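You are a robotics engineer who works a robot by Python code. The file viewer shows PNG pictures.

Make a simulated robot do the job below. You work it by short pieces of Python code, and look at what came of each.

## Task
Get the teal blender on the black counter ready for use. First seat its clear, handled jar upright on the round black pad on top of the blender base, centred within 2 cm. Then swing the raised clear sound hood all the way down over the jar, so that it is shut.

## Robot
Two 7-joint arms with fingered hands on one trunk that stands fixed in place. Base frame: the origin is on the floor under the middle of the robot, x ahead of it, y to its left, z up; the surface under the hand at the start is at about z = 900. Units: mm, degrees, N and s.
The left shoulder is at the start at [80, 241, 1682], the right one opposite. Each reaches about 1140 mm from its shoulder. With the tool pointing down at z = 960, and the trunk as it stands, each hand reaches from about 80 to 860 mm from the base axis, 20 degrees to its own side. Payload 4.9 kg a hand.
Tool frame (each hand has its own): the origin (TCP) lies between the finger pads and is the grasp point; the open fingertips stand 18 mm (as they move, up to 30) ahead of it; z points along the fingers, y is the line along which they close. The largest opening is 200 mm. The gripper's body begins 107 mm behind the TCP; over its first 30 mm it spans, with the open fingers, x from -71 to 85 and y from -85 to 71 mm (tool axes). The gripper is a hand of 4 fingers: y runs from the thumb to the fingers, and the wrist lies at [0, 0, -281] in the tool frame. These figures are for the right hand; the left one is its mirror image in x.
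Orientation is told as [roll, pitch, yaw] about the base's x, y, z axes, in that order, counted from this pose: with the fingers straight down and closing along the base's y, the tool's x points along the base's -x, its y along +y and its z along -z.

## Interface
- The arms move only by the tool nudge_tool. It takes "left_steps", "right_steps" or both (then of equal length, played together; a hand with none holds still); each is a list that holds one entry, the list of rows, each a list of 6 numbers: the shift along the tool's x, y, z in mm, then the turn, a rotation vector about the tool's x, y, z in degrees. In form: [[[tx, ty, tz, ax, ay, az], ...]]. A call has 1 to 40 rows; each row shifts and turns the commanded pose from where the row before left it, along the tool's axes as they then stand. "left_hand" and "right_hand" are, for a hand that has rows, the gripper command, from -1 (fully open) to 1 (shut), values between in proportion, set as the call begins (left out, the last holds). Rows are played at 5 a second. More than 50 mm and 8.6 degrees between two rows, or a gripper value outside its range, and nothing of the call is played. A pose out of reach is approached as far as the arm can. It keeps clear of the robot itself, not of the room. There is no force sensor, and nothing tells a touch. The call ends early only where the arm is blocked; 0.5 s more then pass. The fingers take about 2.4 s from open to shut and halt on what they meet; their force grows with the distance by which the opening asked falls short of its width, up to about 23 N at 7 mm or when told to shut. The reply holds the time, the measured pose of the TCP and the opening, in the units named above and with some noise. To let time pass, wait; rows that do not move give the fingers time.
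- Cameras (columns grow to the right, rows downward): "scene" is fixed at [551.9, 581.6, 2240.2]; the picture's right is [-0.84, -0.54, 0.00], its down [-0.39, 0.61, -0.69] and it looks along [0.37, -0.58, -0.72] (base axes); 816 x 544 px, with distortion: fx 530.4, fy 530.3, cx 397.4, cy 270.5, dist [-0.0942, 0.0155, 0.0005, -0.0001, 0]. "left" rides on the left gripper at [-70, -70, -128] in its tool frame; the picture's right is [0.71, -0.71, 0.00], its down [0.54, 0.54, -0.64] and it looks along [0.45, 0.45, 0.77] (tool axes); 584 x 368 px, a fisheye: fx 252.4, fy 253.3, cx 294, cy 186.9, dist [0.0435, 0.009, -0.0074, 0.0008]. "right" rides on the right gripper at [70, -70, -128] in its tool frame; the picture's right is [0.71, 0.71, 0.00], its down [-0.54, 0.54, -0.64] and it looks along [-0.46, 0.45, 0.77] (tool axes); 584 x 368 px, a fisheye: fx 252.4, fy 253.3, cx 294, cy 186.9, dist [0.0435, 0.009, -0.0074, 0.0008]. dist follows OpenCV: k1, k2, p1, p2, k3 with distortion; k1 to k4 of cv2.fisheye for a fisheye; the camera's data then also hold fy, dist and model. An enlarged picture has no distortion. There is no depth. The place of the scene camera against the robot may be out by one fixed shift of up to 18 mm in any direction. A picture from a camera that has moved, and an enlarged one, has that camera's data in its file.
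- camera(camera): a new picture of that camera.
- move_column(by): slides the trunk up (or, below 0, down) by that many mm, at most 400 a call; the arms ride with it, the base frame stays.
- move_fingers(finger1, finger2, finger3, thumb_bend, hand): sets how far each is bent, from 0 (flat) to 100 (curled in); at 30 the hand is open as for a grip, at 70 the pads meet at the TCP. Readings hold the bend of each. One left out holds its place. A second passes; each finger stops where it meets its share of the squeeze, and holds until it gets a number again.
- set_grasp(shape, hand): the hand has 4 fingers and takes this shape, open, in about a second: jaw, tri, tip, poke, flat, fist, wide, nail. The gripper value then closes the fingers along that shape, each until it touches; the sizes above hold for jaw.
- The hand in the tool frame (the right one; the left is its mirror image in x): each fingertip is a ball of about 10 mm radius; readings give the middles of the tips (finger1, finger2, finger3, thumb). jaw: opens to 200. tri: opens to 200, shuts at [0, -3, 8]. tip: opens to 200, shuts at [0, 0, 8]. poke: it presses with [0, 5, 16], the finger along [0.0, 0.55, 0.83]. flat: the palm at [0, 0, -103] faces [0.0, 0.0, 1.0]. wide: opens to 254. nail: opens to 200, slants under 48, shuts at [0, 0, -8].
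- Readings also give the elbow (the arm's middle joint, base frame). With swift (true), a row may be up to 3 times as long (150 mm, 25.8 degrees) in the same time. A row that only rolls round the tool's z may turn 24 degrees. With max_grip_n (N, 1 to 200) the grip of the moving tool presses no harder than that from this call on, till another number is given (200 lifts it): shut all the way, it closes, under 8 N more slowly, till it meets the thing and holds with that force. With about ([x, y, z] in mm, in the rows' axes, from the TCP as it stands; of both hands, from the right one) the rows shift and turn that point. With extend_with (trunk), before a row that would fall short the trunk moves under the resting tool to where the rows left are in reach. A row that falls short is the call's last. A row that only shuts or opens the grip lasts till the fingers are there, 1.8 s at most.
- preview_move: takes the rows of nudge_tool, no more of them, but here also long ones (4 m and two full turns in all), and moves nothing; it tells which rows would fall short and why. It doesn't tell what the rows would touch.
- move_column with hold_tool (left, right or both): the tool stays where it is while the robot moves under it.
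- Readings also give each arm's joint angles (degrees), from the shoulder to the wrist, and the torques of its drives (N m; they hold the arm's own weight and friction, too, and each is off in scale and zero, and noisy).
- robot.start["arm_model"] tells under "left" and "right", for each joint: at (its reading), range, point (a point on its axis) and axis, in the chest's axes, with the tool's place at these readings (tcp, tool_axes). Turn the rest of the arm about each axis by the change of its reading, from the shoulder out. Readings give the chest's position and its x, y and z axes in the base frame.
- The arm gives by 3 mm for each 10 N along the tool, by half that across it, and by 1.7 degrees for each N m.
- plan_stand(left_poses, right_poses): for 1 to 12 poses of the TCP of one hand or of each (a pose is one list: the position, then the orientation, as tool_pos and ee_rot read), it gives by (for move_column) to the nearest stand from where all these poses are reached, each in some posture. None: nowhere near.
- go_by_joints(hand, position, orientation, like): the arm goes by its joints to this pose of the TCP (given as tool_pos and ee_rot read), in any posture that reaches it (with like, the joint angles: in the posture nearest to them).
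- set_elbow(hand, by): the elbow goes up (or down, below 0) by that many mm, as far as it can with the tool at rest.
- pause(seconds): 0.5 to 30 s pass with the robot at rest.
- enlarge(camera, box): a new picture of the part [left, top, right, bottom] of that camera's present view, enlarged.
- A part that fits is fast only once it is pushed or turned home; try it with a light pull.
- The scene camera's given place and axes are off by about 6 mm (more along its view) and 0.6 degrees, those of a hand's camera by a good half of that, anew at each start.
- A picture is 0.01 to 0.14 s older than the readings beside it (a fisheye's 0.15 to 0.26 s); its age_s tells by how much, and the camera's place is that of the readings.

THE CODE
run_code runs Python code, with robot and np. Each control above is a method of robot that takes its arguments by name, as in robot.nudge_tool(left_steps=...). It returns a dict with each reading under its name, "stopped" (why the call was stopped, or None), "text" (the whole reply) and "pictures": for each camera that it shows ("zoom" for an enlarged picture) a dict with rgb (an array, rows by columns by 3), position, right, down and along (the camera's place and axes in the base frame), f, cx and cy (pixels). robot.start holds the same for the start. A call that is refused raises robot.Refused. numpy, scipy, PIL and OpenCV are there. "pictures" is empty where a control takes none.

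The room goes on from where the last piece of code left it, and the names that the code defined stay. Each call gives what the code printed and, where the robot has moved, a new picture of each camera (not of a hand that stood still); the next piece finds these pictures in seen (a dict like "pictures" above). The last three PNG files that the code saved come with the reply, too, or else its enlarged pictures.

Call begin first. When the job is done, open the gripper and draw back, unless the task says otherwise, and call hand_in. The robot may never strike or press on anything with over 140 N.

Request:
begin()

```text
The code runs in /workdir/runs/start0.
time_s: 0.0
left_tool_pos: [620.7, 276.1, 1781.3]
left_ee_rot: [-0.1, 0.1, 0.1]
left_grip_width: 200.0
left_shape: jaw
left_bend: [30.0, 30.0, 30.0, 30.0]
left_fingertips: [[-110.7, 0.0, 8.0], [0.6, 110.1, 7.8], [109.5, -0.8, 8.2], [0.1, -110.3, 8.1]]
left_joint angles: [52.3, 112.7, -61.4, 92.3, -63.7, 115.1, -38.2]
left_joint torques: [-0.68, 28.13, 13.2, -1.86, -0.03, -0.09, 0.06]
left_elbow: [356.2, 540.3, 1872.8]
right_tool_pos: [460.1, -579.0, 1726.3]
right_ee_rot: [0.1, 0.1, -0.1]
right_grip_width: 199.8
right_shape: jaw
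right_bend: [30.0, 30.0, 30.0, 30.0]
right_fingertips: [[108.9, 0.4, 8.5], [-0.1, 108.6, 8.0], [-109.2, 0.1, 8.5], [-0.3, -109.8, 7.4]]
right_joint angles: [-14.2, 116.7, 68.1, 103.2, 58.4, 102.9, -7.9]
right_joint torques: [3.8, 23.2, -11.32, -4.19, -0.38, 0.04, 0.4]
right_elbow: [467.9, -183.2, 1898.8]
trunk travel left (down, up): [-700.0, 140.0]
chest position: [8.0, 2.2, 1682.4]
chest axes: [[1.0, 0.0004, -0.0046], [-0.0004, 1.0, -0.0004], [0.0046, 0.0004, 1.0]]
at 0 s; pictures: scene, right, left
```

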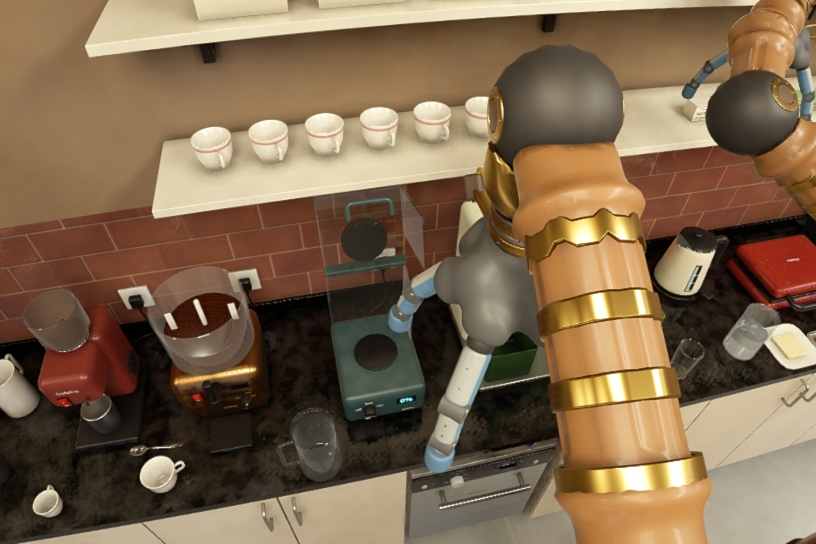

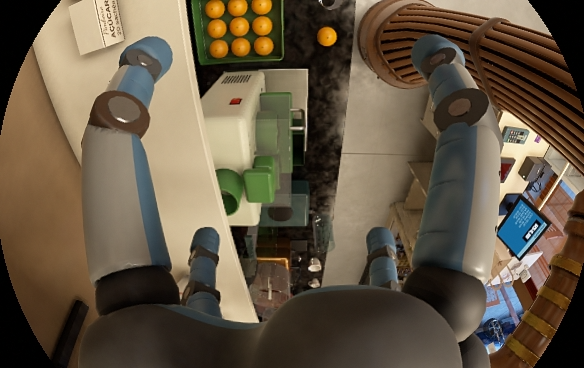

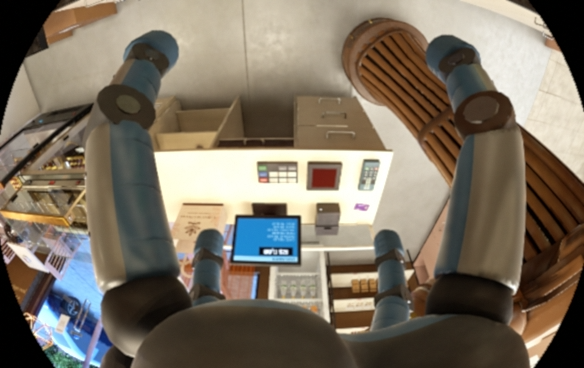

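```python
import json
s=robot.start
print(s.keys())
for k,v in s.items():
    if k not in('pictures',): print(k, v)
for k,p in s['pictures'].items():
    print(k,{a:b for a,b in p.items() if a!='rgb'})
r=robot.enlarge(camera='scene',box=[260,160,460,500])
print({a:b for a,b in r['pictures']['zoom'].items() if a!='rgb'}, r['pictures']['zoom']['rgb'].shape)
```

```text
dict_keys(['stopped', 'text', 'time_s', 'left_tool_pos', 'left_ee_rot', 'left_grip_width', 'left_shape', 'left_bend', 'left_fingertips', 'left_joint angles', 'left_joint torques', 'left_elbow', 'right_tool_pos', 'right_ee_rot', 'right_grip_width', 'right_shape', 'right_bend', 'right_fingertips', 'right_joint angles', 'right_joint torques', 'right_elbow', 'trunk travel left (down, up)', 'chest position', 'chest axes', 'pictures', 'arm_model'])
stopped None
text time_s: 0.0
left_tool_pos: [620.7, 276.1, 1781.3]
left_ee_rot: [-0.1, 0.1, 0.1]
left_grip_width: 200.0
left_shape: jaw
left_bend: [30.0, 30.0, 30.0, 30.0]
left_fingertips: [[-110.7, 0.0, 8.0], [0.6, 110.1, 7.8], [109.5, -0.8, 8.2], [0.1, -110.3, 8.1]]
left_joint angles: [52.3, 112.7, -61.4, 92.3, -63.7, 115.1, -38.2]
left_joint torques: [-0.68, 28.13, 13.2, -1.86, -0.03, -0.09, 0.06]
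left_elbow: [356.2, 540.3, 1872.8]
right_tool_pos: [460.1, -579.0, 1726.3]
right_ee_rot: [0.1, 0.1, -0.1]
right_grip_width: 199.8
right_shape: jaw
right_bend: [30.0, 30.0, 30.0, 30.0]
right_fingertips: [[108.9, 0.4, 8.5], [-0.1, 108.6, 8.0], [-109.2, 0.1, 8.5], [-0.3, -109.8, 7.4]]
right_joint angles: [-14.2, 116.7, 68.1, 103.2, 58.4, 102.9, -7.9]
right_joint torques: [3.8, 23.2, -11.32, -4.19, -0.38, 0.04, 0.4]
right_elbow: [467.9, -183.2, 1898.8]
trunk travel left (down, up): [-700.0, 140.0]
chest position: [8.0, 2.2, 1682.4]
chest axes: [[1.0, 0.0004, -0.0046], [-0.0004, 1.0, -0.0004], [0.0046, 0.0004, 1.0]]
time_s 0.0
left_tool_pos [620.7, 276.1, 1781.3]
left_ee_rot [-0.1, 0.1, 0.1]
left_grip_width 200.0
left_shape jaw
left_bend [30.0, 30.0, 30.0, 30.0]
left_fingertips [[-110.7, 0.0, 8.0], [0.6, 110.1, 7.8], [109.5, -0.8, 8.2], [0.1, -110.3, 8.1]]
left_joint angles [52.3, 112.7, -61.4, 92.3, -63.7, 115.1, -38.2]
left_joint torques [-0.68, 28.13, 13.2, -1.86, -0.03, -0.09, 0.06]
left_elbow [356.2, 540.3, 1872.8]
right_tool_pos [460.1, -579.0, 1726.3]
right_ee_rot [0.1, 0.1, -0.1]
right_grip_width 199.8
right_shape jaw
right_bend [30.0, 30.0, 30.0, 30.0]
right_fingertips [[108.9, 0.4, 8.5], [-0.1, 108.6, 8.0], [-109.2, 0.1, 8.5], [-0.3, -109.8, 7.4]]
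right_joint angles [-14.2, 116.7, 68.1, 103.2, 58.4, 102.9, -7.9]
right_joint torques [3.8, 23.2, -11.32, -4.19, -0.38, 0.04, 0.4]
right_elbow [467.9, -183.2, 1898.8]
trunk travel left (down, up) [-700.0, 140.0]
chest position [8.0, 2.2, 1682.4]
chest axes [[1.0, 0.0004, -0.0046], [-0.0004, 1.0, -0.0004], [0.0046, 0.0004, 1.0]]
arm_model {'left': {'at': [52.34, 112.69, -61.36, 92.26, -63.73, 115.14, -38.24], 'range': [[-107.0, 107.0], [-66.0, 124.0], [-147.0, 147.0], [2.0, 147.0], [-164.0, 164.0], [-115.0, 115.0], [-172.0, 172.0]], 'point': [[71.8, 240.2, 110.9], [72.3, 240.3, 0.6], [147.7, 338.3, 52.7], [347.6, 538.6, 192.7], [445.4, 473.7, 266.2], [601.8, 274.1, 386.6], [602.4, 274.2, 316.6]], 'axis': [[-0.0046, -0.0004, 1.0], [0.7916, -0.611, 0.0034], [-0.562, -0.7302, -0.3885], [0.5899, -0.0246, -0.8071], [-0.5572, 0.7111, -0.4289], [0.7852, 0.6192, 0.0067], [-0.0081, -0.0006, 1.0]], 'slides': [False, False, False, False, False, False, False], 'tcp': [604.1, 274.3, 105.9], 'tool_axes': [[-1.0, -0.0004, -0.0081], [-0.0004, 1.0, 0.0006], [0.0081, 0.0006, -1.0]]}, 'right': {'at': [-14.19, 116.7, 68.11, 103.19, 58.43, 102.85, -7.88], 'range': [[-107.0, 107.0], [-66.0, 124.0], [-147.0, 147.0], [2.0, 147.0], [-164.0, 164.0], [-115.0, 115.0], [-172.0, 172.0]], 'point': [[71.8, -241.6, 110.7], [72.3, -241.6, 0.4], [188.2, -212.2, 61.2], [461.4, -182.7, 216.9], [478.9, -310.3, 267.5], [440.9, -581.5, 329.5], [441.5, -581.4, 259.5]], 'axis': [[0.0046, 0.0004, -1.0], [0.2452, -0.9695, 0.0007], [0.8641, 0.2189, 0.4533], [0.4994, -0.259, -0.8268], [-0.1353, -0.9659, 0.2209], [0.9906, -0.1369, 0.008], [0.0082, 0.0005, -1.0]], 'slides': [False, False, False, False, False, False, False], 'tcp': [443.2, -581.3, 48.8], 'tool_axes': [[-1.0, -0.0001, -0.0082], [-0.0001, 1.0, 0.0005], [0.0082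, 0.0005, -1.0]]}}
scene {'position': array([ 551.9,  581.6, 2240.2]), 'right': array([-0.844 , -0.5363,  0.    ]), 'down': array([-0.3885,  0.6115, -0.6893]), 'along': array([ 0.3697, -0.5818, -0.7245]), 'f': 530.4, 'cx': 397.4, 'cy': 270.5, 'fy': 530.3, 'dist': array([-0.0942,  0.0155,  0.0005, -0.0001,  0.    ]), 'model': 'radial', 'age_s': 0.025}
right {'position': array([ 389.7, -648.9, 1854.3]), 'right': array([-0.7066,  0.7076,  0.001 ]), 'down': array([0.5423, 0.5405, 0.6432]), 'along': array([ 0.4547,  0.455 , -0.7656]), 'f': 252.4, 'cx': 294.0, 'cy': 186.9, 'fy': 253.3, 'dist': array([ 0.0435,  0.009 , -0.0074,  0.0008]), 'model': 'fisheye', 'age_s': 0.189}
left {'position': array([ 690.2,  206.4, 1910.9]), 'right': array([-7.069e-01, -7.074e-01, -1.000e-04]), 'down': array([-0.5416,  0.5412,  0.6433]), 'along': array([-0.455 ,  0.4547, -0.7656]), 'f': 252.4, 'cx': 294.0, 'cy': 186.9, 'fy': 253.3, 'dist': array([ 0.0435,  0.009 , -0.0074,  0.0008]), 'model': 'fisheye', 'age_s': 0.176}
{'position': array([ 551.9,  581.6, 2240.2]), 'right': array([-0.844 , -0.5363,  0.    ]), 'down': array([-0.3885,  0.6115, -0.6893]), 'along': array([ 0.3697, -0.5818, -0.7245]), 'f': 829.0, 'cx': 468.1, 'cy': 174.5, 'age_s': 0.025} (542, 816, 3)
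at 0 s; pictures: 002_zoom.png
```

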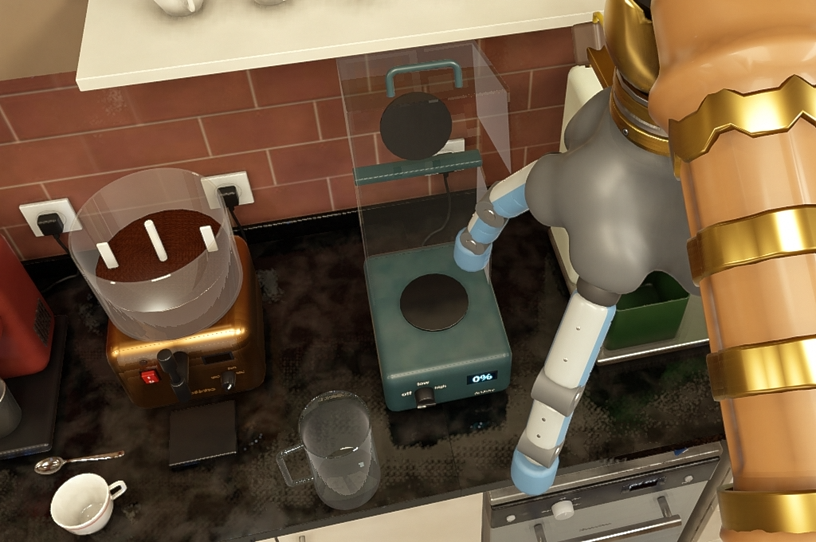

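```python
import cv2
from PIL import Image
from scipy.spatial.transform import Rotation as Rot
np.set_printoptions(precision=1,suppress=True,linewidth=150)
def ray(p,u,v):
    f=p['f'];fy=p.get('fy',f)
    if 'dist' in p and p.get('dist') is not None:
        K=np.array([[f,0,p['cx']],[0,fy,p['cy']],[0,0,1]],float)
        pt=np.array([[[u,v]]],float)
        if p['model']=='fisheye':
            x,y=(u-p['cx'])/f,(v-p['cy'])/fy
            td=np.hypot(x,y); th=td; k=p['dist']
            for i in range(30):
                th=td/(1+k[0]*th**2+k[1]*th**4+k[2]*th**6+k[3]*th**8)
            d=np.array([x/max(td,1e-9)*np.sin(th),y/max(td,1e-9)*np.sin(th),np.cos(th)])
        else:
            q=cv2.undistortPoints(pt,K,np.array(p['dist'],float))[0,0]; d=np.array([q[0],q[1],1])
    else:
        d=np.array([(u-p['cx'])/f,(v-p['cy'])/fy,1])
    w=d[0]*np.array(p['right'])+d[1]*np.array(p['down'])+d[2]*np.array(p['along'])
    return np.array(p['position'],float),w/np.linalg.norm(w)
def onz(p,u,v,z):
    o,d=ray(p,u,v); return o+d*(z-o[2])/d[2]
def proj(p,P):
    P=np.atleast_2d(np.array(P,float))-p['position']
    c=np.stack([P@p['right'],P@p['down'],P@p['along']],1)
    f=p['f'];fy=p.get('fy',f)
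    if p.get('dist') is not None:
        k=p['dist']
        if p['model']=='fisheye':
            r=np.hypot(c[:,0],c[:,1]); th=np.arctan2(r,c[:,2])
            td=th*(1+k[0]*th**2+k[1]*th**4+k[2]*th**6+k[3]*th**8)
            x=c[:,0]/r*td;y=c[:,1]/r*td
        else:
            x=c[:,0]/c[:,2];y=c[:,1]/c[:,2];r2=x*x+y*y
            s=1+k[0]*r2+k[1]*r2**2+k[4]*r2**3
            x,y=x*s+2*k[2]*x*y+k[3]*(r2+2*x*x),y*s+k[2]*(r2+2*y*y)+2*k[3]*x*y
    else:
        x=c[:,0]/c[:,2];y=c[:,1]/c[:,2]
    return np.stack([x*f+p['cx'],y*fy+p['cy']],1)
def tri(*obs):
    A=np.zeros((3,3));b=np.zeros(3);rs=[]
    for p,u,v in obs:
        o,d=ray(p,u,v);M=np.eye(3)-np.outer(d,d);A+=M;b+=M@o;rs.append((o,d))
    X=np.linalg.solve(A,b)
    return X,[round(float(np.linalg.norm(np.cross(X-o,d))),1) for o,d in rs]
S0=s['pictures']['scene'];Z0=r['pictures']['zoom']
for n,(u,v) in dict(edgeL=(150,520),edgeM=(410,471),edgeR=(780,380),backL=(100,335),backR=(700,240),jarbot=(321,462),baseFL=(347,421),baseFR=(423,407)).items():
    print(n,onz(S0,u,v,900))
R0=s['pictures']['right']
print(tri((S0,376,351),(R0,281,213)))
z1=robot.enlarge(camera='scene',box=[300,170,440,300])['pictures']['zoom']
z2=robot.enlarge(camera='scene',box=[265,390,375,495])['pictures']['zoom']
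z3=robot.enlarge(camera='right',box=[230,180,350,300])['pictures']['zoom']
```

```text
edgeL [1295.7  554.8  900. ]
edgeM [823.8  92.9 900. ]
edgeR [   3.6 -732.   900. ]
backL [1889.5  259.5  900. ]
backR [  347.5 -1250.1   900. ]
jarbot [1033.1  198.   900. ]
baseFL [1045.4   64.7  900. ]
baseFR [890.4 -85.5 900. ]
(array([1042.9,  -92.2, 1034.9]), [9.6, 9.6])
at 0 s; pictures: 003_zoom.png, 004_zoom.png, 005_zoom.png
```

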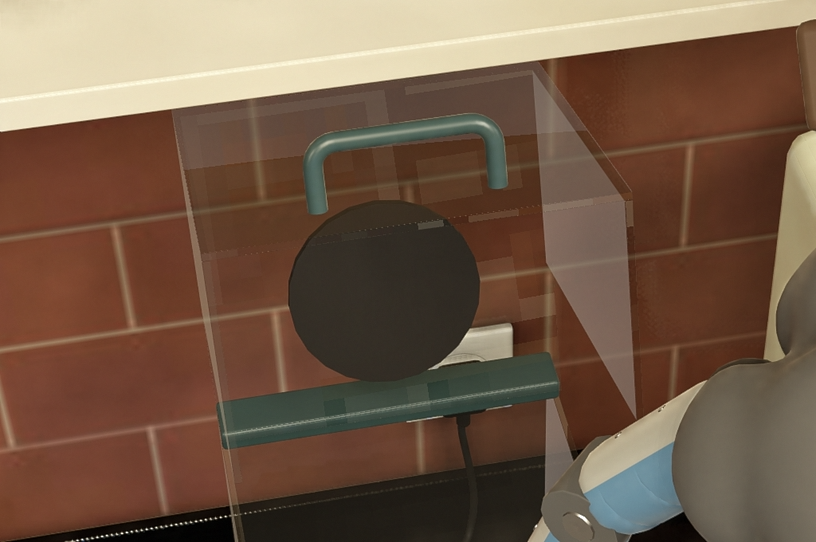

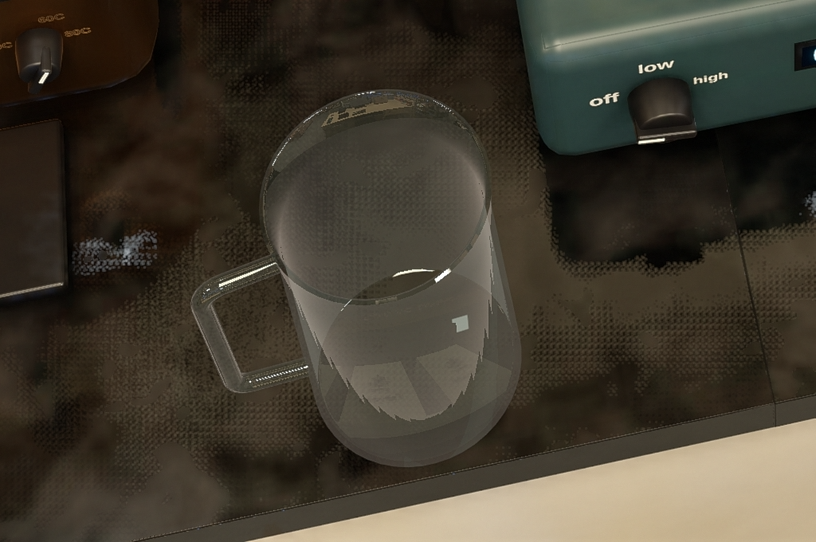

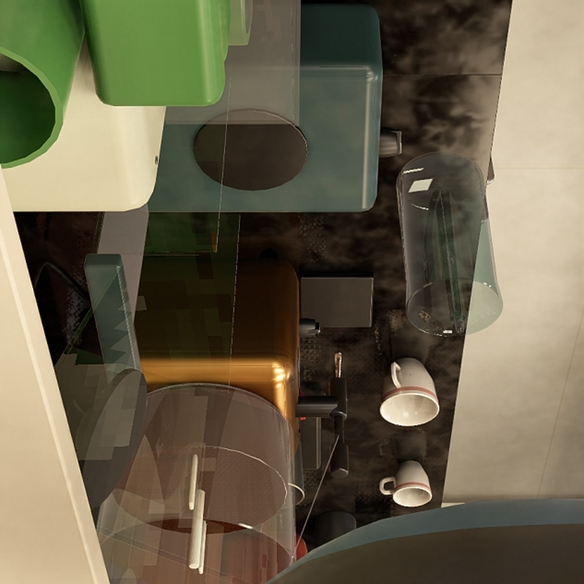

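```python
q2=np.sqrt(.5)
U=np.array([q2,q2,0]);W=np.array([q2,-q2,0]);Z=np.array([0,0,1.])
def C(P): P=np.array(P,float); return np.stack([P@U,P@W,P@Z],-1)
def B(u,w=None,z=None):
    if w is None: u,w,z=u
    return u*U+w*W+z*Z
def onw(p,u,v,w):
    o,d=ray(p,u,v); return o+d*(w-o@W)/(d@W)
def onu(p,u,v,uu):
    o,d=ray(p,u,v); return o+d*(uu-o@U)/(d@U)
sb=C(onw(S0,163,142,1140));print('shelf back',sb,'front',C(onz(S0,153,211,sb[2])),C(onz(S0,480,168,sb[2])))
print('hinge',tri((z1,552,372),(z3,104,258)), C(tri((z1,552,372),(z3,104,258))[0]))
print('pad',C(tri((Z0,434,302),(z3,251,150))[0]),tri((Z0,434,302),(z3,251,150))[1])
print('disc',C(tri((z1,385,290),(z3,105,430))[0]))
print('jar top',C(tri((z2,376,197),(z3,456,305))[0]),tri((z2,376,197),(z3,456,305))[1])
print('jar bot',C(tri((z2,418,370),(z3,442,190))[0]),tri((z2,418,370),(z3,442,190))[1])
RD=np.diag([-1.,1,-1])
def Rof(e): return Rot.from_euler('xyz',e,degrees=True).as_matrix()@RD
def eof(R): return Rot.from_matrix(R@RD).as_euler('xyz',degrees=True)
def orient(hand,az,el,roll=0):
    # az: from +w toward +u ; el: downward pitch ; roll about fingers, 0 = camera on top
    a,e=np.radians([az,el])
    h=np.cos(a)*W+np.sin(a)*U
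    f=np.cos(e)*h-np.sin(e)*Z; up=np.sin(e)*h+np.cos(e)*Z
    rt=np.cross(f,up)
    if hand=='left': x=(rt-up)*q2;y=(-rt-up)*q2
    else: x=(rt+up)*q2;y=(rt-up)*q2
    R=np.stack([x,y,f],1)
    return R@Rot.from_euler('z',roll,degrees=True).as_matrix()
print(orient('left',0,90),np.linalg.det(orient('right',0,0)),orient('right',-90,90))
last=dict(s)
def upd(r):
    global last
    for k,v in r.items():
        if k!='pictures': last[k]=v
    return r
def pose(h): return np.array(last[h+'_tool_pos'],float),Rof(last[h+'_ee_rot'])
def rows_between(p0,R0,p1,R1,step=35,ang=6,n=None):
    rv=Rot.from_matrix(R0.T@R1).as_rotvec()
    if n is None: n=int(max(1,np.ceil(np.linalg.norm(p1-p0)/step),np.ceil(np.degrees(np.linalg.norm(rv))/ang)))
    rows=[];R=R0.copy();dR=Rot.from_rotvec(rv/n).as_matrix()
    for i in range(n):
        rows.append([float(x) for x in list(R.T@((p1-p0)/n))+list(np.degrees(rv/n))]);R=R@dR
    return rows
def path(h,wps,step=35,ang=6):
    p,R=pose(h);rows=[]
    for p1,R1 in wps:
        if R1 is None:R1=R
        p1=np.array(p1,float)
        rows+=rows_between(p,R,p1,R1,step,ang);p,R=p1,R1
    return rows
def st(h):
    p,R=pose(h)
    f=R[:,2];print(h,'t',last['time_s'],'uwz',C(p),'az %.1f el %.1f'%(np.degrees(np.arctan2(f@U,f@W)),np.degrees(np.arcsin(-f[2]))),'open',last[h+'_grip_width'],'bend',last[h+'_bend'],'elbow',C(last[h+'_elbow']),'\n  q',last[h+'_joint angles'],'tq',last[h+'_joint torques'],'chest',last['chest position'],'stopped',last['stopped'])
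def prev(h,wps,**k):
    rows=path(h,wps,**k);r=robot.preview_move(**{h+'_steps':[rows[:40]]});print(len(rows),r['text']);return r
def go(h,wps,grip=None,step=35,ang=6,quiet=False,**kw):
    rows=path(h,wps,step,ang)
    for i in range(0,len(rows),40):
        a={h+'_steps':[rows[i:i+40]]};a.update(kw)
        if grip is not None:a[h+'_hand']=grip
        r=upd(robot.nudge_tool(**a))
        if r['stopped']: print('STOPPED',r['text']);break
    if not quiet: st(h)
    return r
st('left');st('right')
prev('left',[(B(700,420,1550),orient('left',10,5))]);
prev('right',[(B(0,430,1726),None)]);
```

```text
shelf back [1111.5 1140.  1562. ] front [1107.8  879.  1562. ] [ 418.3  870.7 1562. ]
hinge (array([1048.8, -243.8, 1258.4]), [9.7, 9.7]) [ 569.2  914.  1258.4]
pad [ 674.   804.1 1031.3] [8.2, 8.2]
disc [ 672.6  911.2 1353.2]
jar top [ 864.8  581.7 1086.4] [9.4, 9.4]
jar bot [866.3 578.5 910.7] [5.2, 5.2]
[[-1.  0.  0.]
 [ 0.  1. -0.]
 [-0. -0. -1.]] 1.0000000000000004 [[-1.  0. -0.]
 [ 0.  1. -0.]
 [ 0. -0. -1.]]
left t 0.0 uwz [ 634.1  243.7 1781.3] az -89.9 el 89.9 open 200.0 bend [30.0, 30.0, 30.0, 30.0] elbow [ 633.9 -130.2 1872.8] 
  q [52.3, 112.7, -61.4, 92.3, -63.7, 115.1, -38.2] tq [-0.68, 28.13, 13.2, -1.86, -0.03, -0.09, 0.06] chest [8.0, 2.2, 1682.4] stopped None
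right t 0.0 uwz [ -84.1  734.8 1726.3] az 179.9 el 89.9 open 199.8 bend [30.0, 30.0, 30.0, 30.0] elbow [ 201.3  460.4 1898.8] 
  q [-14.2, 116.7, 68.1, 103.2, 58.4, 102.9, -7.9] tq [3.8, 23.2, -11.32, -4.19, -0.38, 0.04, 0.4] chest [8.0, 2.2, 1682.4] stopped None
15 every row is in reach
left fingertips at the last pose, as now bent (base frame): [[847.0, 252.0, 1629.0], [836.0, 260.0, 1474.0], [746.0, 133.0, 1473.0], [757.0, 125.0, 1628.0]]
10 every row is in reach
right fingertips at the last pose, as now bent (base frame): [[191.0, -306.0, 1718.0], [300.0, -197.0, 1718.0], [409.0, -306.0, 1718.0], [300.0, -416.0, 1718.0]]
at 0 s; pictures: scene
```

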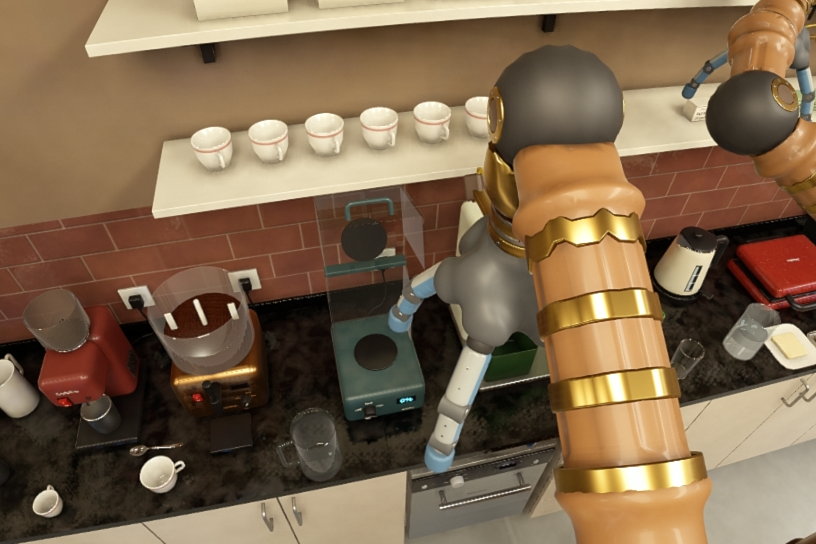

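```python
go('right',[(B(-60,520,1726),None)])
go('left',[(B(700,420,1550),orient('left',10,5))])
```

```text
right t 2.6 uwz [ -62.6  518.  1725.6] az -135.0 el 89.9 open 199.8 bend [30.0, 30.0, 30.0, 30.0] elbow [ 276.1  314.1 1889.9] 
  q [-36.8, 114.1, 46.7, 130.7, 42.9, 102.1, -18.9] tq [3.91, 18.12, -6.92, -6.46, -0.23, -0.07, 0.41] chest [5.9, 2.4, 1682.3] stopped None
left t 6.8 uwz [ 697.9  420.2 1549.1] az 10.0 el 5.1 open 200.0 bend [30.0, 30.0, 30.0, 30.0] elbow [ 556.2 -221.5 1402.6] 
  q [70.0, 49.7, -77.0, 120.2, -125.9, 33.2, -42.2] tq [-1.85, 22.57, 13.84, 9.61, -0.09, -2.11, 0.26] chest [6.1, 2.2, 1682.8] stopped None
at 7 s; pictures: scene, right, left
```

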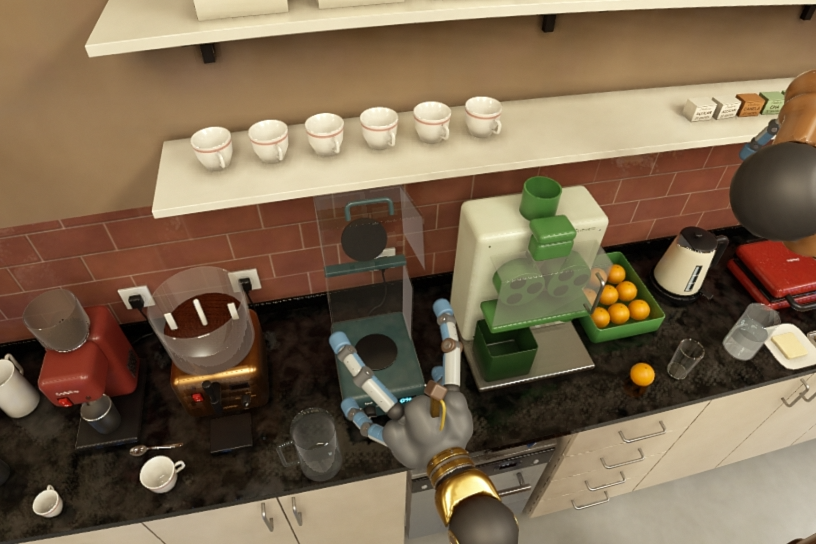

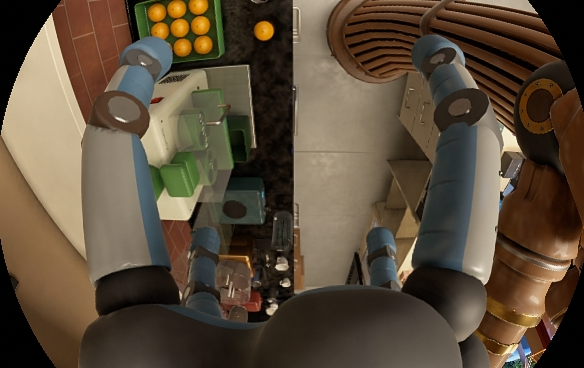

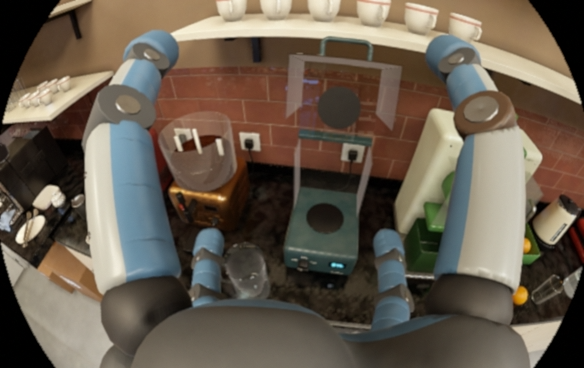

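```python
def zoom(c,box): return robot.enlarge(camera=c,box=[int(b) for b in box])['pictures']['zoom']
L1=seen['left'];S1=seen['scene']
a1=zoom('left',[260,25,420,185])
a2=zoom('left',[210,170,380,310])
a3=zoom('scene',[300,175,450,345])
```

```text
at 7 s; pictures: 012_zoom.png, 013_zoom.png, 014_zoom.png
```

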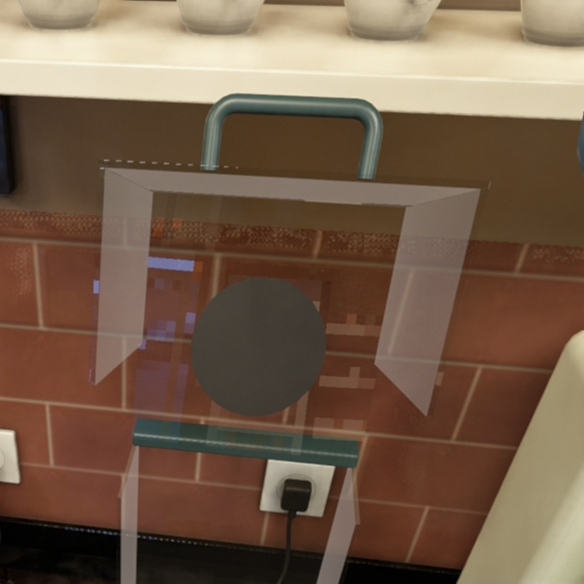

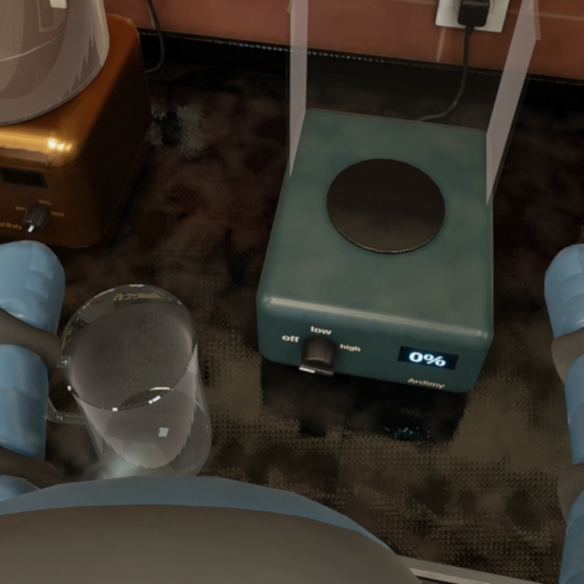

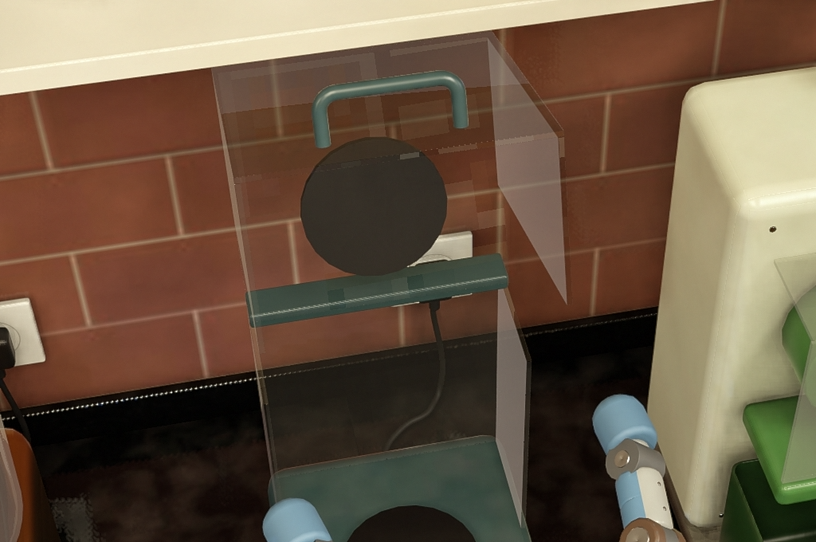

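```python
L0=s['pictures']['left']
for n,(u,v,z) in dict(floor1=(330,96,0),floor2=(240,97,0),top1=(160,150,950),top2=(392,150,950),top3=(392,150,1100)).items(): print(n,C(onz(L0,u,v,z)))
def T(n,*o):
    X,e=tri(*o);print(n,C(X),e);return C(X)
T('hinge L',(a1,133,432),(a3,249,305))
T('hinge R',(a1,359,452),(a3,506,268))
T('disc',(a1,258,346),(a3,374,206))
T('handle footL',(a1,210,170),(a3,323,144))
T('handle footR',(a1,367,178),(a3,461,124))
T('handle top mid',(a1,295,104),(a3,390,82))
T('side R low front',(a1,427,416),(a3,567,304))
T('side R low back',(a1,376,364),(a3,498,184))
T('side R top back',(a1,406,207),(a3,488,40))
T('side R top front',(a1,480,189),(a3,559,138))
T('pad',(a2,386,205),(Z0,434,302),(z3,251,150))
T('jar top',(a2,128,346),(z2,376,197),(z3,456,305))
```

```text
floor1 [ 350.8 -333.5    0. ]
floor2 [1061.6 -336.7    0. ]
top1 [1278.2 -234.6  950. ]
top2 [ 179.4 -242.4  950. ]
top3 [ 250.4 -151.1 1100. ]
hinge L [ 778.5  967.3 1221.1] [0.5, 0.5]
hinge R [ 555.6  950.2 1234. ] [6.5, 6.5]
disc [ 667.3  937.  1341.8] [5.6, 5.6]
handle footL [ 714.6  819.3 1514.5] [5.3, 5.3]
handle footR [ 621.   815.4 1516.4] [6.6, 6.6]
handle top mid [ 667.4  827.9 1550.2] [4.5, 4.5]
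side R low front [ 563.   741.3 1404.3] [6.9, 6.9]
side R low back [ 561.   957.  1324.7] [7.2, 7.2]
side R top back [ 564.2  984.3 1449.3] [6.6, 6.6]
side R top front [ 564.8  775.4 1525.9] [6.3, 6.3]
pad [ 669.8  802.5 1032.5] [6.2, 11.1, 5.9]
jar top [ 861.5  581.7 1086.7] [4.5, 11.1, 8.1]
at 7 s; pictures: none, as the robot has not moved
```

```python
r=upd(robot.move_column(by=-250,hold_tool='left'));st('left');st('right')
prev('left',[(B(900,420,1400),orient('left',-15,0))]);
```

```text
left t 11.0 uwz [ 698.1  420.9 1550.8] az 9.9 el 5.1 open 200.0 bend [30.0, 30.0, 30.0, 30.0] elbow [ 655.8 -185.  1323.7] 
  q [58.7, 72.5, -55.2, 118.6, -116.8, 46.9, -24.7] tq [-0.79, 28.44, 13.68, 3.76, -0.62, -1.95, 0.17] chest [4.9, 2.7, 1434.0] stopped None
right t 11.0 uwz [ -64.7  518.1 1477. ] az -135.1 el 89.9 open 199.8 bend [30.0, 30.0, 30.0, 30.0] elbow [ 275.6  314.9 1640.8] 
  q [-36.5, 113.7, 46.9, 130.8, 43.3, 102.2, -19.1] tq [3.74, 17.61, -6.7, -6.03, -0.25, -0.1, 0.31] chest [4.9, 2.7, 1434.0] stopped None
8 every row is in reach
left fingertips at the last pose, as now bent (base frame): [[1004.0, 372.0, 1478.0], [1004.0, 372.0, 1322.0], [870.0, 294.0, 1322.0], [870.0, 294.0, 1478.0]]
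at 11 s; pictures: scene, right
```

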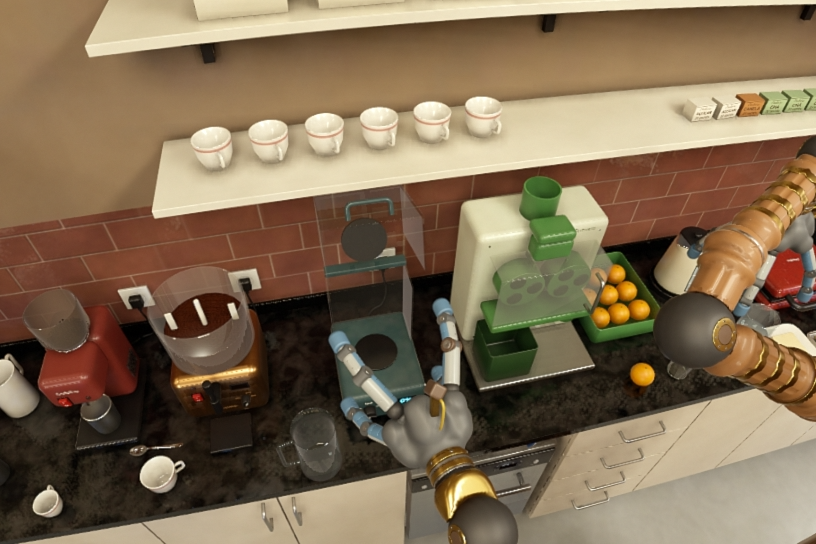

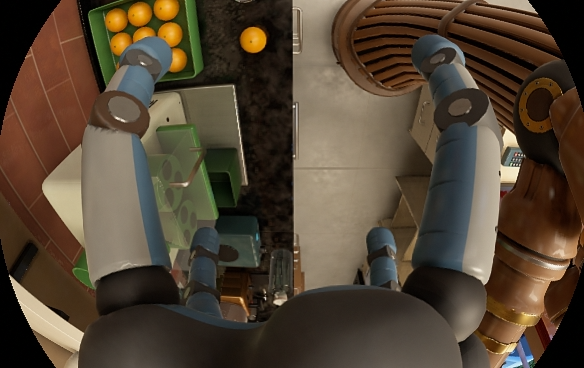

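```python
go('left',[(B(930,450,1400),orient('left',-15,-8))])
upd(robot.pause(seconds=0.5))
L2=robot.camera(camera='left')['pictures']['left']
def zat(c,p,P,half):
    u,v=proj(p,B(*P))[0]
    H,Wd=p['rgb'].shape[:2]
    return zoom(c,[max(0,u-half),max(0,v-half),min(Wd,u+half),min(H,v+half)])
b1=zat('left',L2,(670,860,1400),85)
b2=zat('left',L2,(670,800,1030),70)
b3=zat('left',L2,(866,580,1020),55)
```

```text
left t 13.4 uwz [ 930.3  449.2 1400.9] az -15.0 el -8.0 open 200.0 bend [30.0, 30.0, 30.0, 30.0] elbow [ 646.   -31.  1293.6] 
  q [37.1, 67.5, -36.8, 45.2, -51.7, 69.7, -122.4] tq [-0.81, 41.88, 8.1, 12.34, 1.87, -0.43, 0.28] chest [6.3, 3.7, 1435.2] stopped None
at 14 s; pictures: scene, left, 021_zoom.png, 022_zoom.png, 023_zoom.png
```

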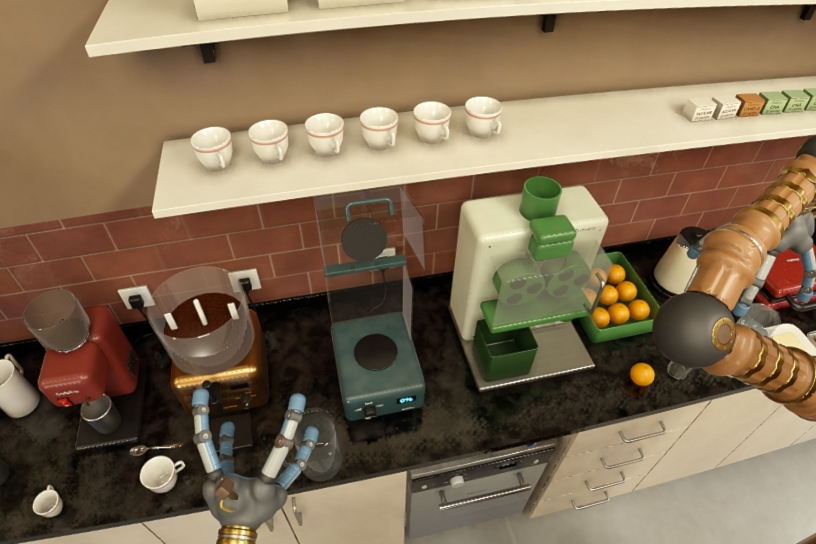

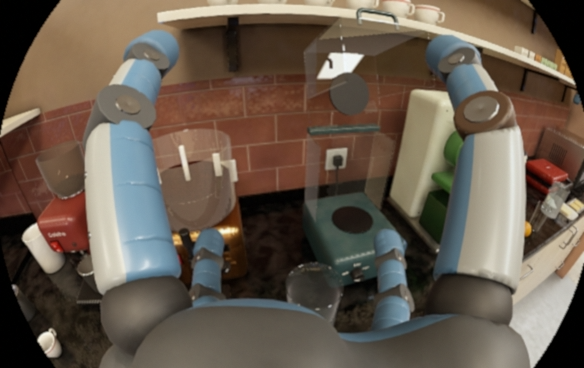

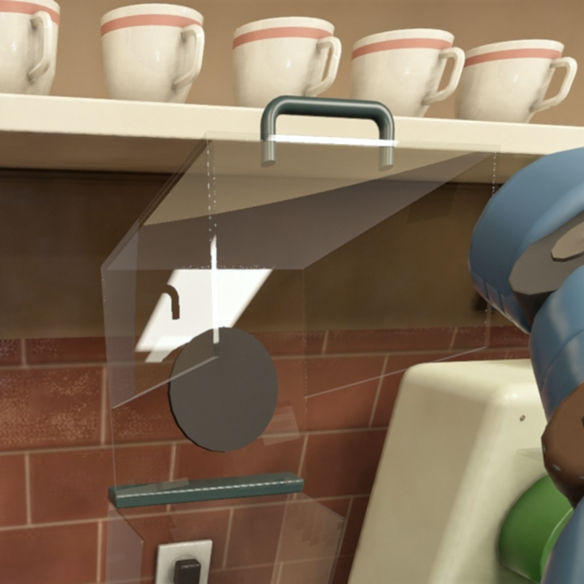

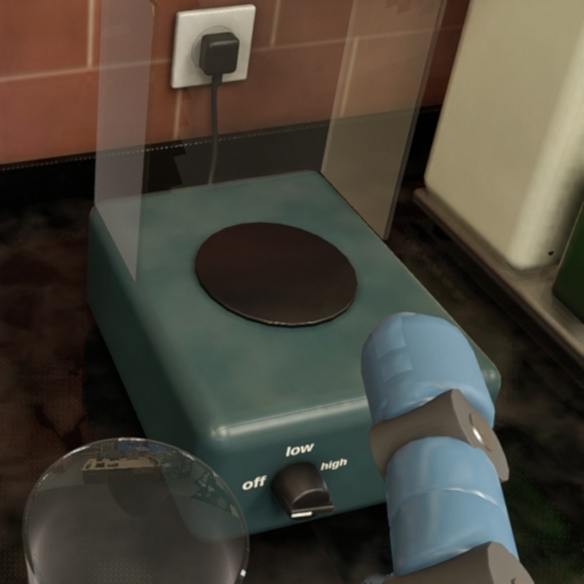

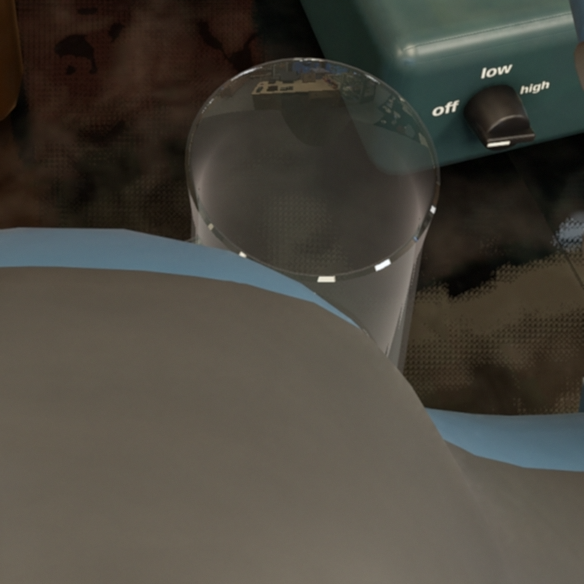

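```python
T('hinge L',(a1,133,432),(b1,112,496))
T('hinge R',(a1,359,452),(b1,303,483))
T('disc',(a1,258,346),(b1,223,389))
T('handle footL',(a1,210,172),(b1,269,162))
T('handle footR',(a1,367,180),(b1,387,165))
T('handle top mid',(a1,295,104),(b1,328,107))
T('side R low front',(a1,427,416),(b1,491,347))
T('side R low back',(a1,376,364),(b1,306,397))
T('side R top back',(a1,406,207),(b1,303,268))
T('side R top front',(a1,489,183),(b1,500,147))
T('side L top front',(a1,101,162),(b1,208,132))
T('side L top back',(a1,152,190),(b1,104,268))
T('pad',(a2,386,205),(b2,276,273))
T('jar top',(a2,128,346),(b3,313,168))
go('left',[(B(800,400,1350),orient('left',10,-5)),(B(560,480,1300),orient('left',30,-10))])
upd(robot.pause(seconds=0.5))
L3=robot.camera(camera='left')['pictures']['left']
c1=zat('left',L3,(670,860,1350),85)
c2=zat('left',L3,(670,800,1030),70)
c3=zat('left',L3,(866,580,1020),55)
```

```text
hinge L [ 769.3  907.  1261.9] [0.5, 0.5]
hinge R [ 557.   902.9 1262.2] [3.1, 3.1]
disc [ 662.8  902.8 1360.5] [0.0, 0.0]
handle footL [ 708.   788.  1524.6] [0.8, 0.8]
handle footR [ 618.2  787.  1524.9] [0.9, 0.9]
handle top mid [ 663.7  800.4 1556.8] [0.1, 0.1]
side R low front [ 563.7  709.1 1420.4] [2.1, 2.1]
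side R low back [ 561.4  916.4 1345.7] [0.2, 0.2]
side R top back [ 562.3  959.  1458. ] [0.5, 0.5]
side R top front [ 559.8  754.6 1534.4] [0.5, 0.5]
side L top front [ 767.2  757.8 1535.2] [0.7, 0.7]
side L top back [ 765.1  965.  1458.8] [0.9, 0.9]
pad [ 664.   800.6 1030.2] [0.4, 0.4]
jar top [ 856.3  579.3 1085.8] [2.0, 2.0]
left t 18.6 uwz [ 560.7  480.1 1301. ] az 29.9 el -10.1 open 200.0 bend [30.0, 30.0, 30.0, 30.0] elbow [ 658.  -101.1 1294. ] 
  q [48.7, 73.9, -108.7, 130.4, -36.3, -70.9, -128.2] tq [-0.98, 24.59, 14.6, 7.14, -1.94, -0.15, 0.25] chest [6.3, 0.9, 1429.9] stopped None
at 19 s; pictures: scene, left, 028_zoom.png, 029_zoom.png, 030_zoom.png
```

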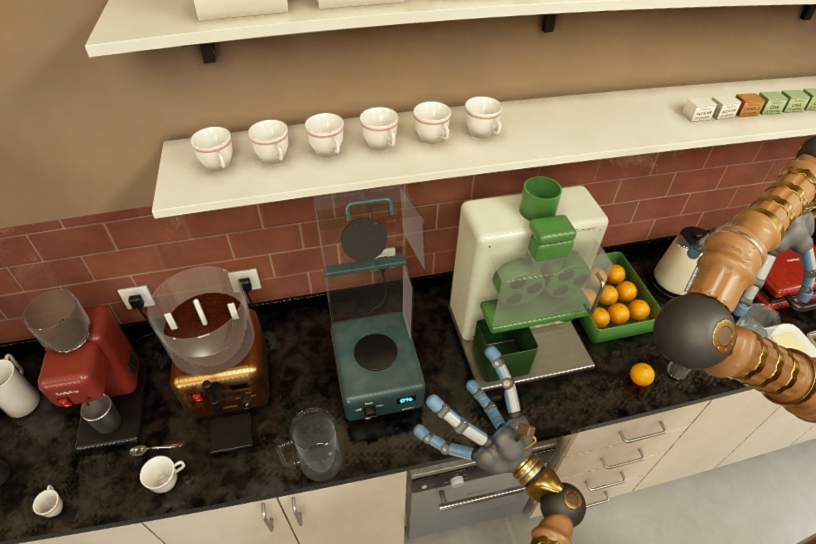

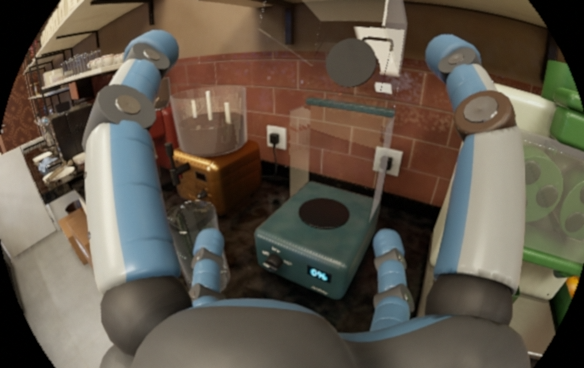

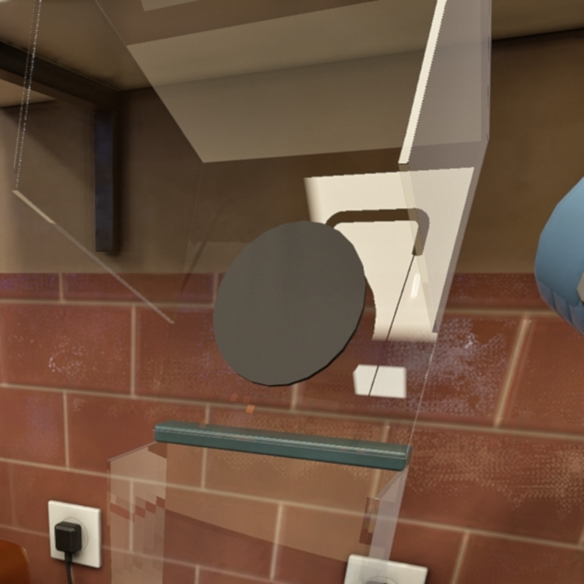

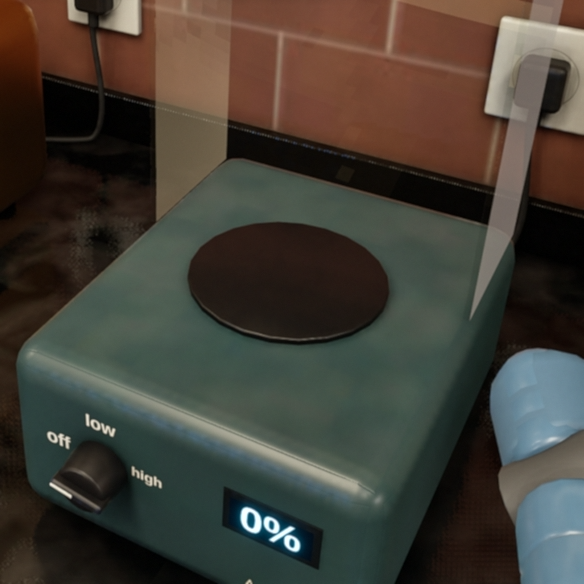

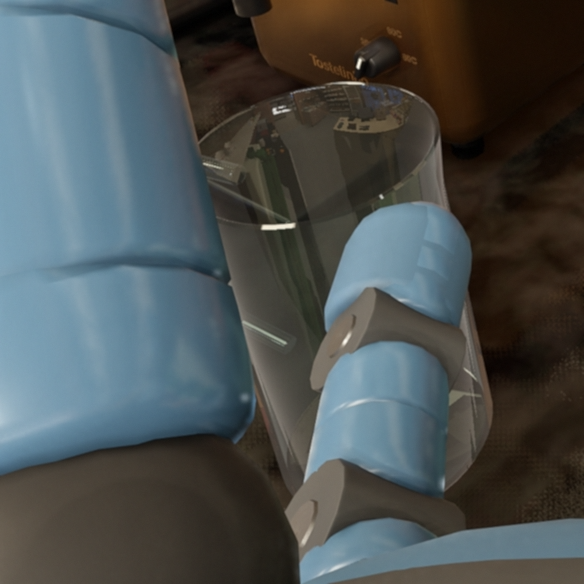

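```python
from scipy.optimize import least_squares
def fitc(obs,x0):
    def res(x):
        o=[]
        for p,pts in obs:
            for u,v in pts:
                X=C(onz(p,u,v,x[2]));o.append(np.hypot(X[0]-x[0],X[1]-x[1])-x[3])
        return o
    r=least_squares(res,x0);print(r.x,np.array(r.fun));return r.x
pad=fitc([(a2,[(327,202),(445,209),(385,158),(388,252),(343,171),(430,238)]),(b2,[(195,262),(357,283),(262,222),(292,323)]),(c2,[(188,275),(389,290),(287,222),(295,340)])],[664,800,1030,55])
rim=fitc([(a2,[(135,285),(120,409),(198,338),(60,355)]),(b3,[(186,165),(440,178),(305,57),(326,282)]),(c3,[(370,82),(443,135),(278,230),(280,95),(400,190)])],[856,580,1086,52])
T('disc',(a1,258,346),(b1,223,389),(c1,290,303))
T('hinge L',(a1,133,432),(b1,112,496),(c1,154,432))
T('hinge R',(a1,359,452),(b1,303,483),(c1,409,457))
T('side L low front',(a1,90,383),(b1,219,357),(c1,15,191))
T('side L low back',(a1,141,346),(b1,111,406),(c1,174,322))
T('fixed side L bottom',(a2,291,178),(b2,137,282),(c2,157,222))
T('fixed side R bottom',(a2,490,205),(b2,386,241),(c2,470,321))
T('base FL top',(a2,267,300),(b2,218,432),(c2,30,355))
T('base FR top',(a2,479,333),(c2,365,487))
T('knob tip',(a2,307,369),(b2,303,515),(c2,60,490))
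# jar by scene camera
print(C(onz(z2,376,197,rim[2])), C(onz(z2,265,205,rim[2])),C(onz(z2,491,190,rim[2])))
for z in (1040,1050,1060): print(z,C(onz(z2,273,267,z)),C(onz(z2,200,300,z)))
for z in (930,940,950,960): print(z,C(onz(z2,307,373,z)),C(onz(z2,240,385,z)))
print(C(onz(z2,408,467,900)),C(onz(z2,521,360,900)))
```

```text
[ 665.5  799.4 1036.1   59.2] [-0.7  0.8  0.5  0.4 -1.3 -0.3  0.8 -0.2 -1.5  1.1 -0.3  0.1  1.6 -0.9]
[ 855.6  580.1 1092.6   54.3] [-1.  -1.5  1.  -1.6  0.  -0.3 -3.1  3.1  1.9  1.9 -1.5  0.6  0.4]
disc [ 662.6  903.3 1360.3] [0.2, 0.1, 0.1]
hinge L [ 770.4  904.6 1261.5] [2.0, 1.7, 3.4]
hinge R [ 558.1  901.3 1262.5] [3.4, 2.9, 1.2]
side L low front [ 766.5  717.2 1418.7] [2.5, 1.8, 1.3]
side L low back [ 766.5  923.7 1344.1] [2.7, 2.5, 0.4]
fixed side L bottom [ 767.1  820.2 1029.2] [1.8, 1.7, 1.5]
fixed side R bottom [ 560.8  816.8 1030.8] [1.2, 2.4, 1.3]
base FL top [ 764.1  676.8 1023.5] [0.7, 1.4, 0.9]
base FR top [ 570.9  672.7 1031.1] [0.8, 0.8]
knob tip [719.6 637.6 979.4] [0.7, 2.3, 1.6]
[ 868.9  587.9 1092.6] [ 920.   595.2 1092.6] [ 815.7  579.7 1092.6]
1040 [ 924.3  590.5 1040. ] [ 959.6  581.4 1040. ]
1050 [ 923.3  585.4 1050. ] [ 958.3  576.4 1050. ]
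1060 [ 922.2  580.3 1060. ] [ 957.   571.4 1060. ]
930 [923.3 585.5 930. ] [957.1 586.6 930. ]
940 [922.4 580.9 940. ] [956. 582. 940.]
950 [921.4 576.2 950. ] [954.8 577.4 950. ]
960 [920.5 571.6 960. ] [953.6 572.7 960. ]
[880.4 539.1 900. ] [816. 582. 900.]
at 19 s; pictures: none, as the robot has not moved
```

```python
LT=dict(L3);LT.update(position=np.array([-70,-70,-128.]),right=np.array([q2,-q2,0]),down=np.array([.5417,.5417,-.6428]),along=np.array([.4545,.4545,.766]))
for u,v in [(152,52),(127,105),(122,150),(125,210),(140,275),(145,310),(157,130),(168,210),(180,275)]:
    o,d=ray(LT,u,v);print((u,v),o+d*(-o[1]/d[1]))
for u,v in [(208,242),(207,257),(206,275),(205,290)]:
    o,d=ray(LT,u,v);print((u,v),o+d*(-o[0]/d[0]))
print(proj(LT,[[-110,0,8],[0,110,8],[0,0,0]]))
Rg=orient('left',35,4)
fg=Rg[:,2]
J=B(856,580,1005)
print(robot.plan_stand(left_poses=[list(map(float,list(J))) + list(map(float,eof(Rg))), list(map(float,B(665,800,1145)))+list(map(float,eof(orient('left',10,4))))])['text'])
prev('left',[(J-fg*170+Z*200,Rg),(J-fg*170,Rg),(J,Rg),(J+Z*170,Rg),(B(665,600,1175),orient('left',10,4)),(B(665,800,1145),orient('left',10,4))],step=50,ang=8);
```

```text
(152, 52) [-115.1    0.    12.9]
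(127, 105) [-97.    0.  -39.6]
(122, 150) [-85.1   0.  -61.7]
(125, 210) [-72.3   0.  -81.8]
(140, 275) [-59.9   0.  -98. ]
(145, 310) [ -55.3    0.  -106.7]
(157, 130) [-80.1   0.  -41.1]
(168, 210) [-60.1   0.  -72.7]
(180, 275) [-48.6   0.  -92.2]
(208, 242) [  0.  108.9   5.3]
(207, 257) [  0.  101.9 -14.2]
(206, 275) [  0.   94.7 -34.2]
(205, 290) [  0.   90.1 -48.5]
[[154.7  59. ]
 [208.1 240.1]
 [294.  176.8]]
by: -200.0
27 every row is in reach
left fingertips at the last pose, as now bent (base frame): [[1089.0, -40.0, 1221.0], [1080.0, -33.0, 1065.0], [990.0, -161.0, 1066.0], [999.0, -167.0, 1221.0]]
at 19 s; pictures: scene
```

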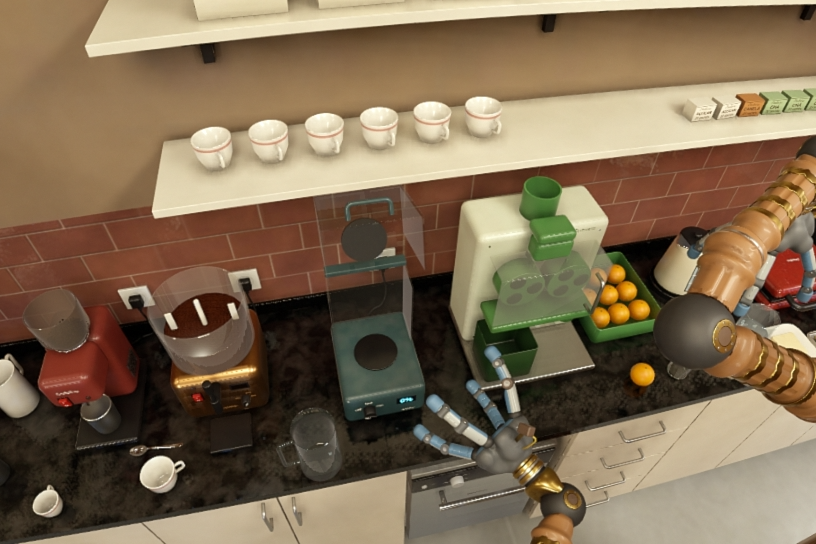

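```python
r=upd(robot.move_column(by=-80))
Rg=orient('left',46,4);fg=Rg[:,2]
J=B(856,580,1008)
go('left',[(J-fg*190+Z*170,Rg),(J-fg*190+Z*20,Rg)])
upd(robot.pause(seconds=0.5))
L4=robot.camera(camera='left')['pictures']['left']
d1=zat('left',L4,(856,580,1010),95)
```

```text
left t 23.3 uwz [ 721.   449.5 1039.7] az 46.0 el 4.3 open 200.0 bend [30.0, 30.0, 30.0, 30.0] elbow [ 636.7 -129.3 1166. ] 
  q [52.6, 67.6, -113.9, 112.1, -30.6, -68.3, -123.8] tq [-0.69, 26.38, 14.59, 8.49, -1.88, -0.25, 0.21] chest [4.4, 0.0, 1353.2] stopped None
at 24 s; pictures: scene, right, left, 039_zoom.png
```

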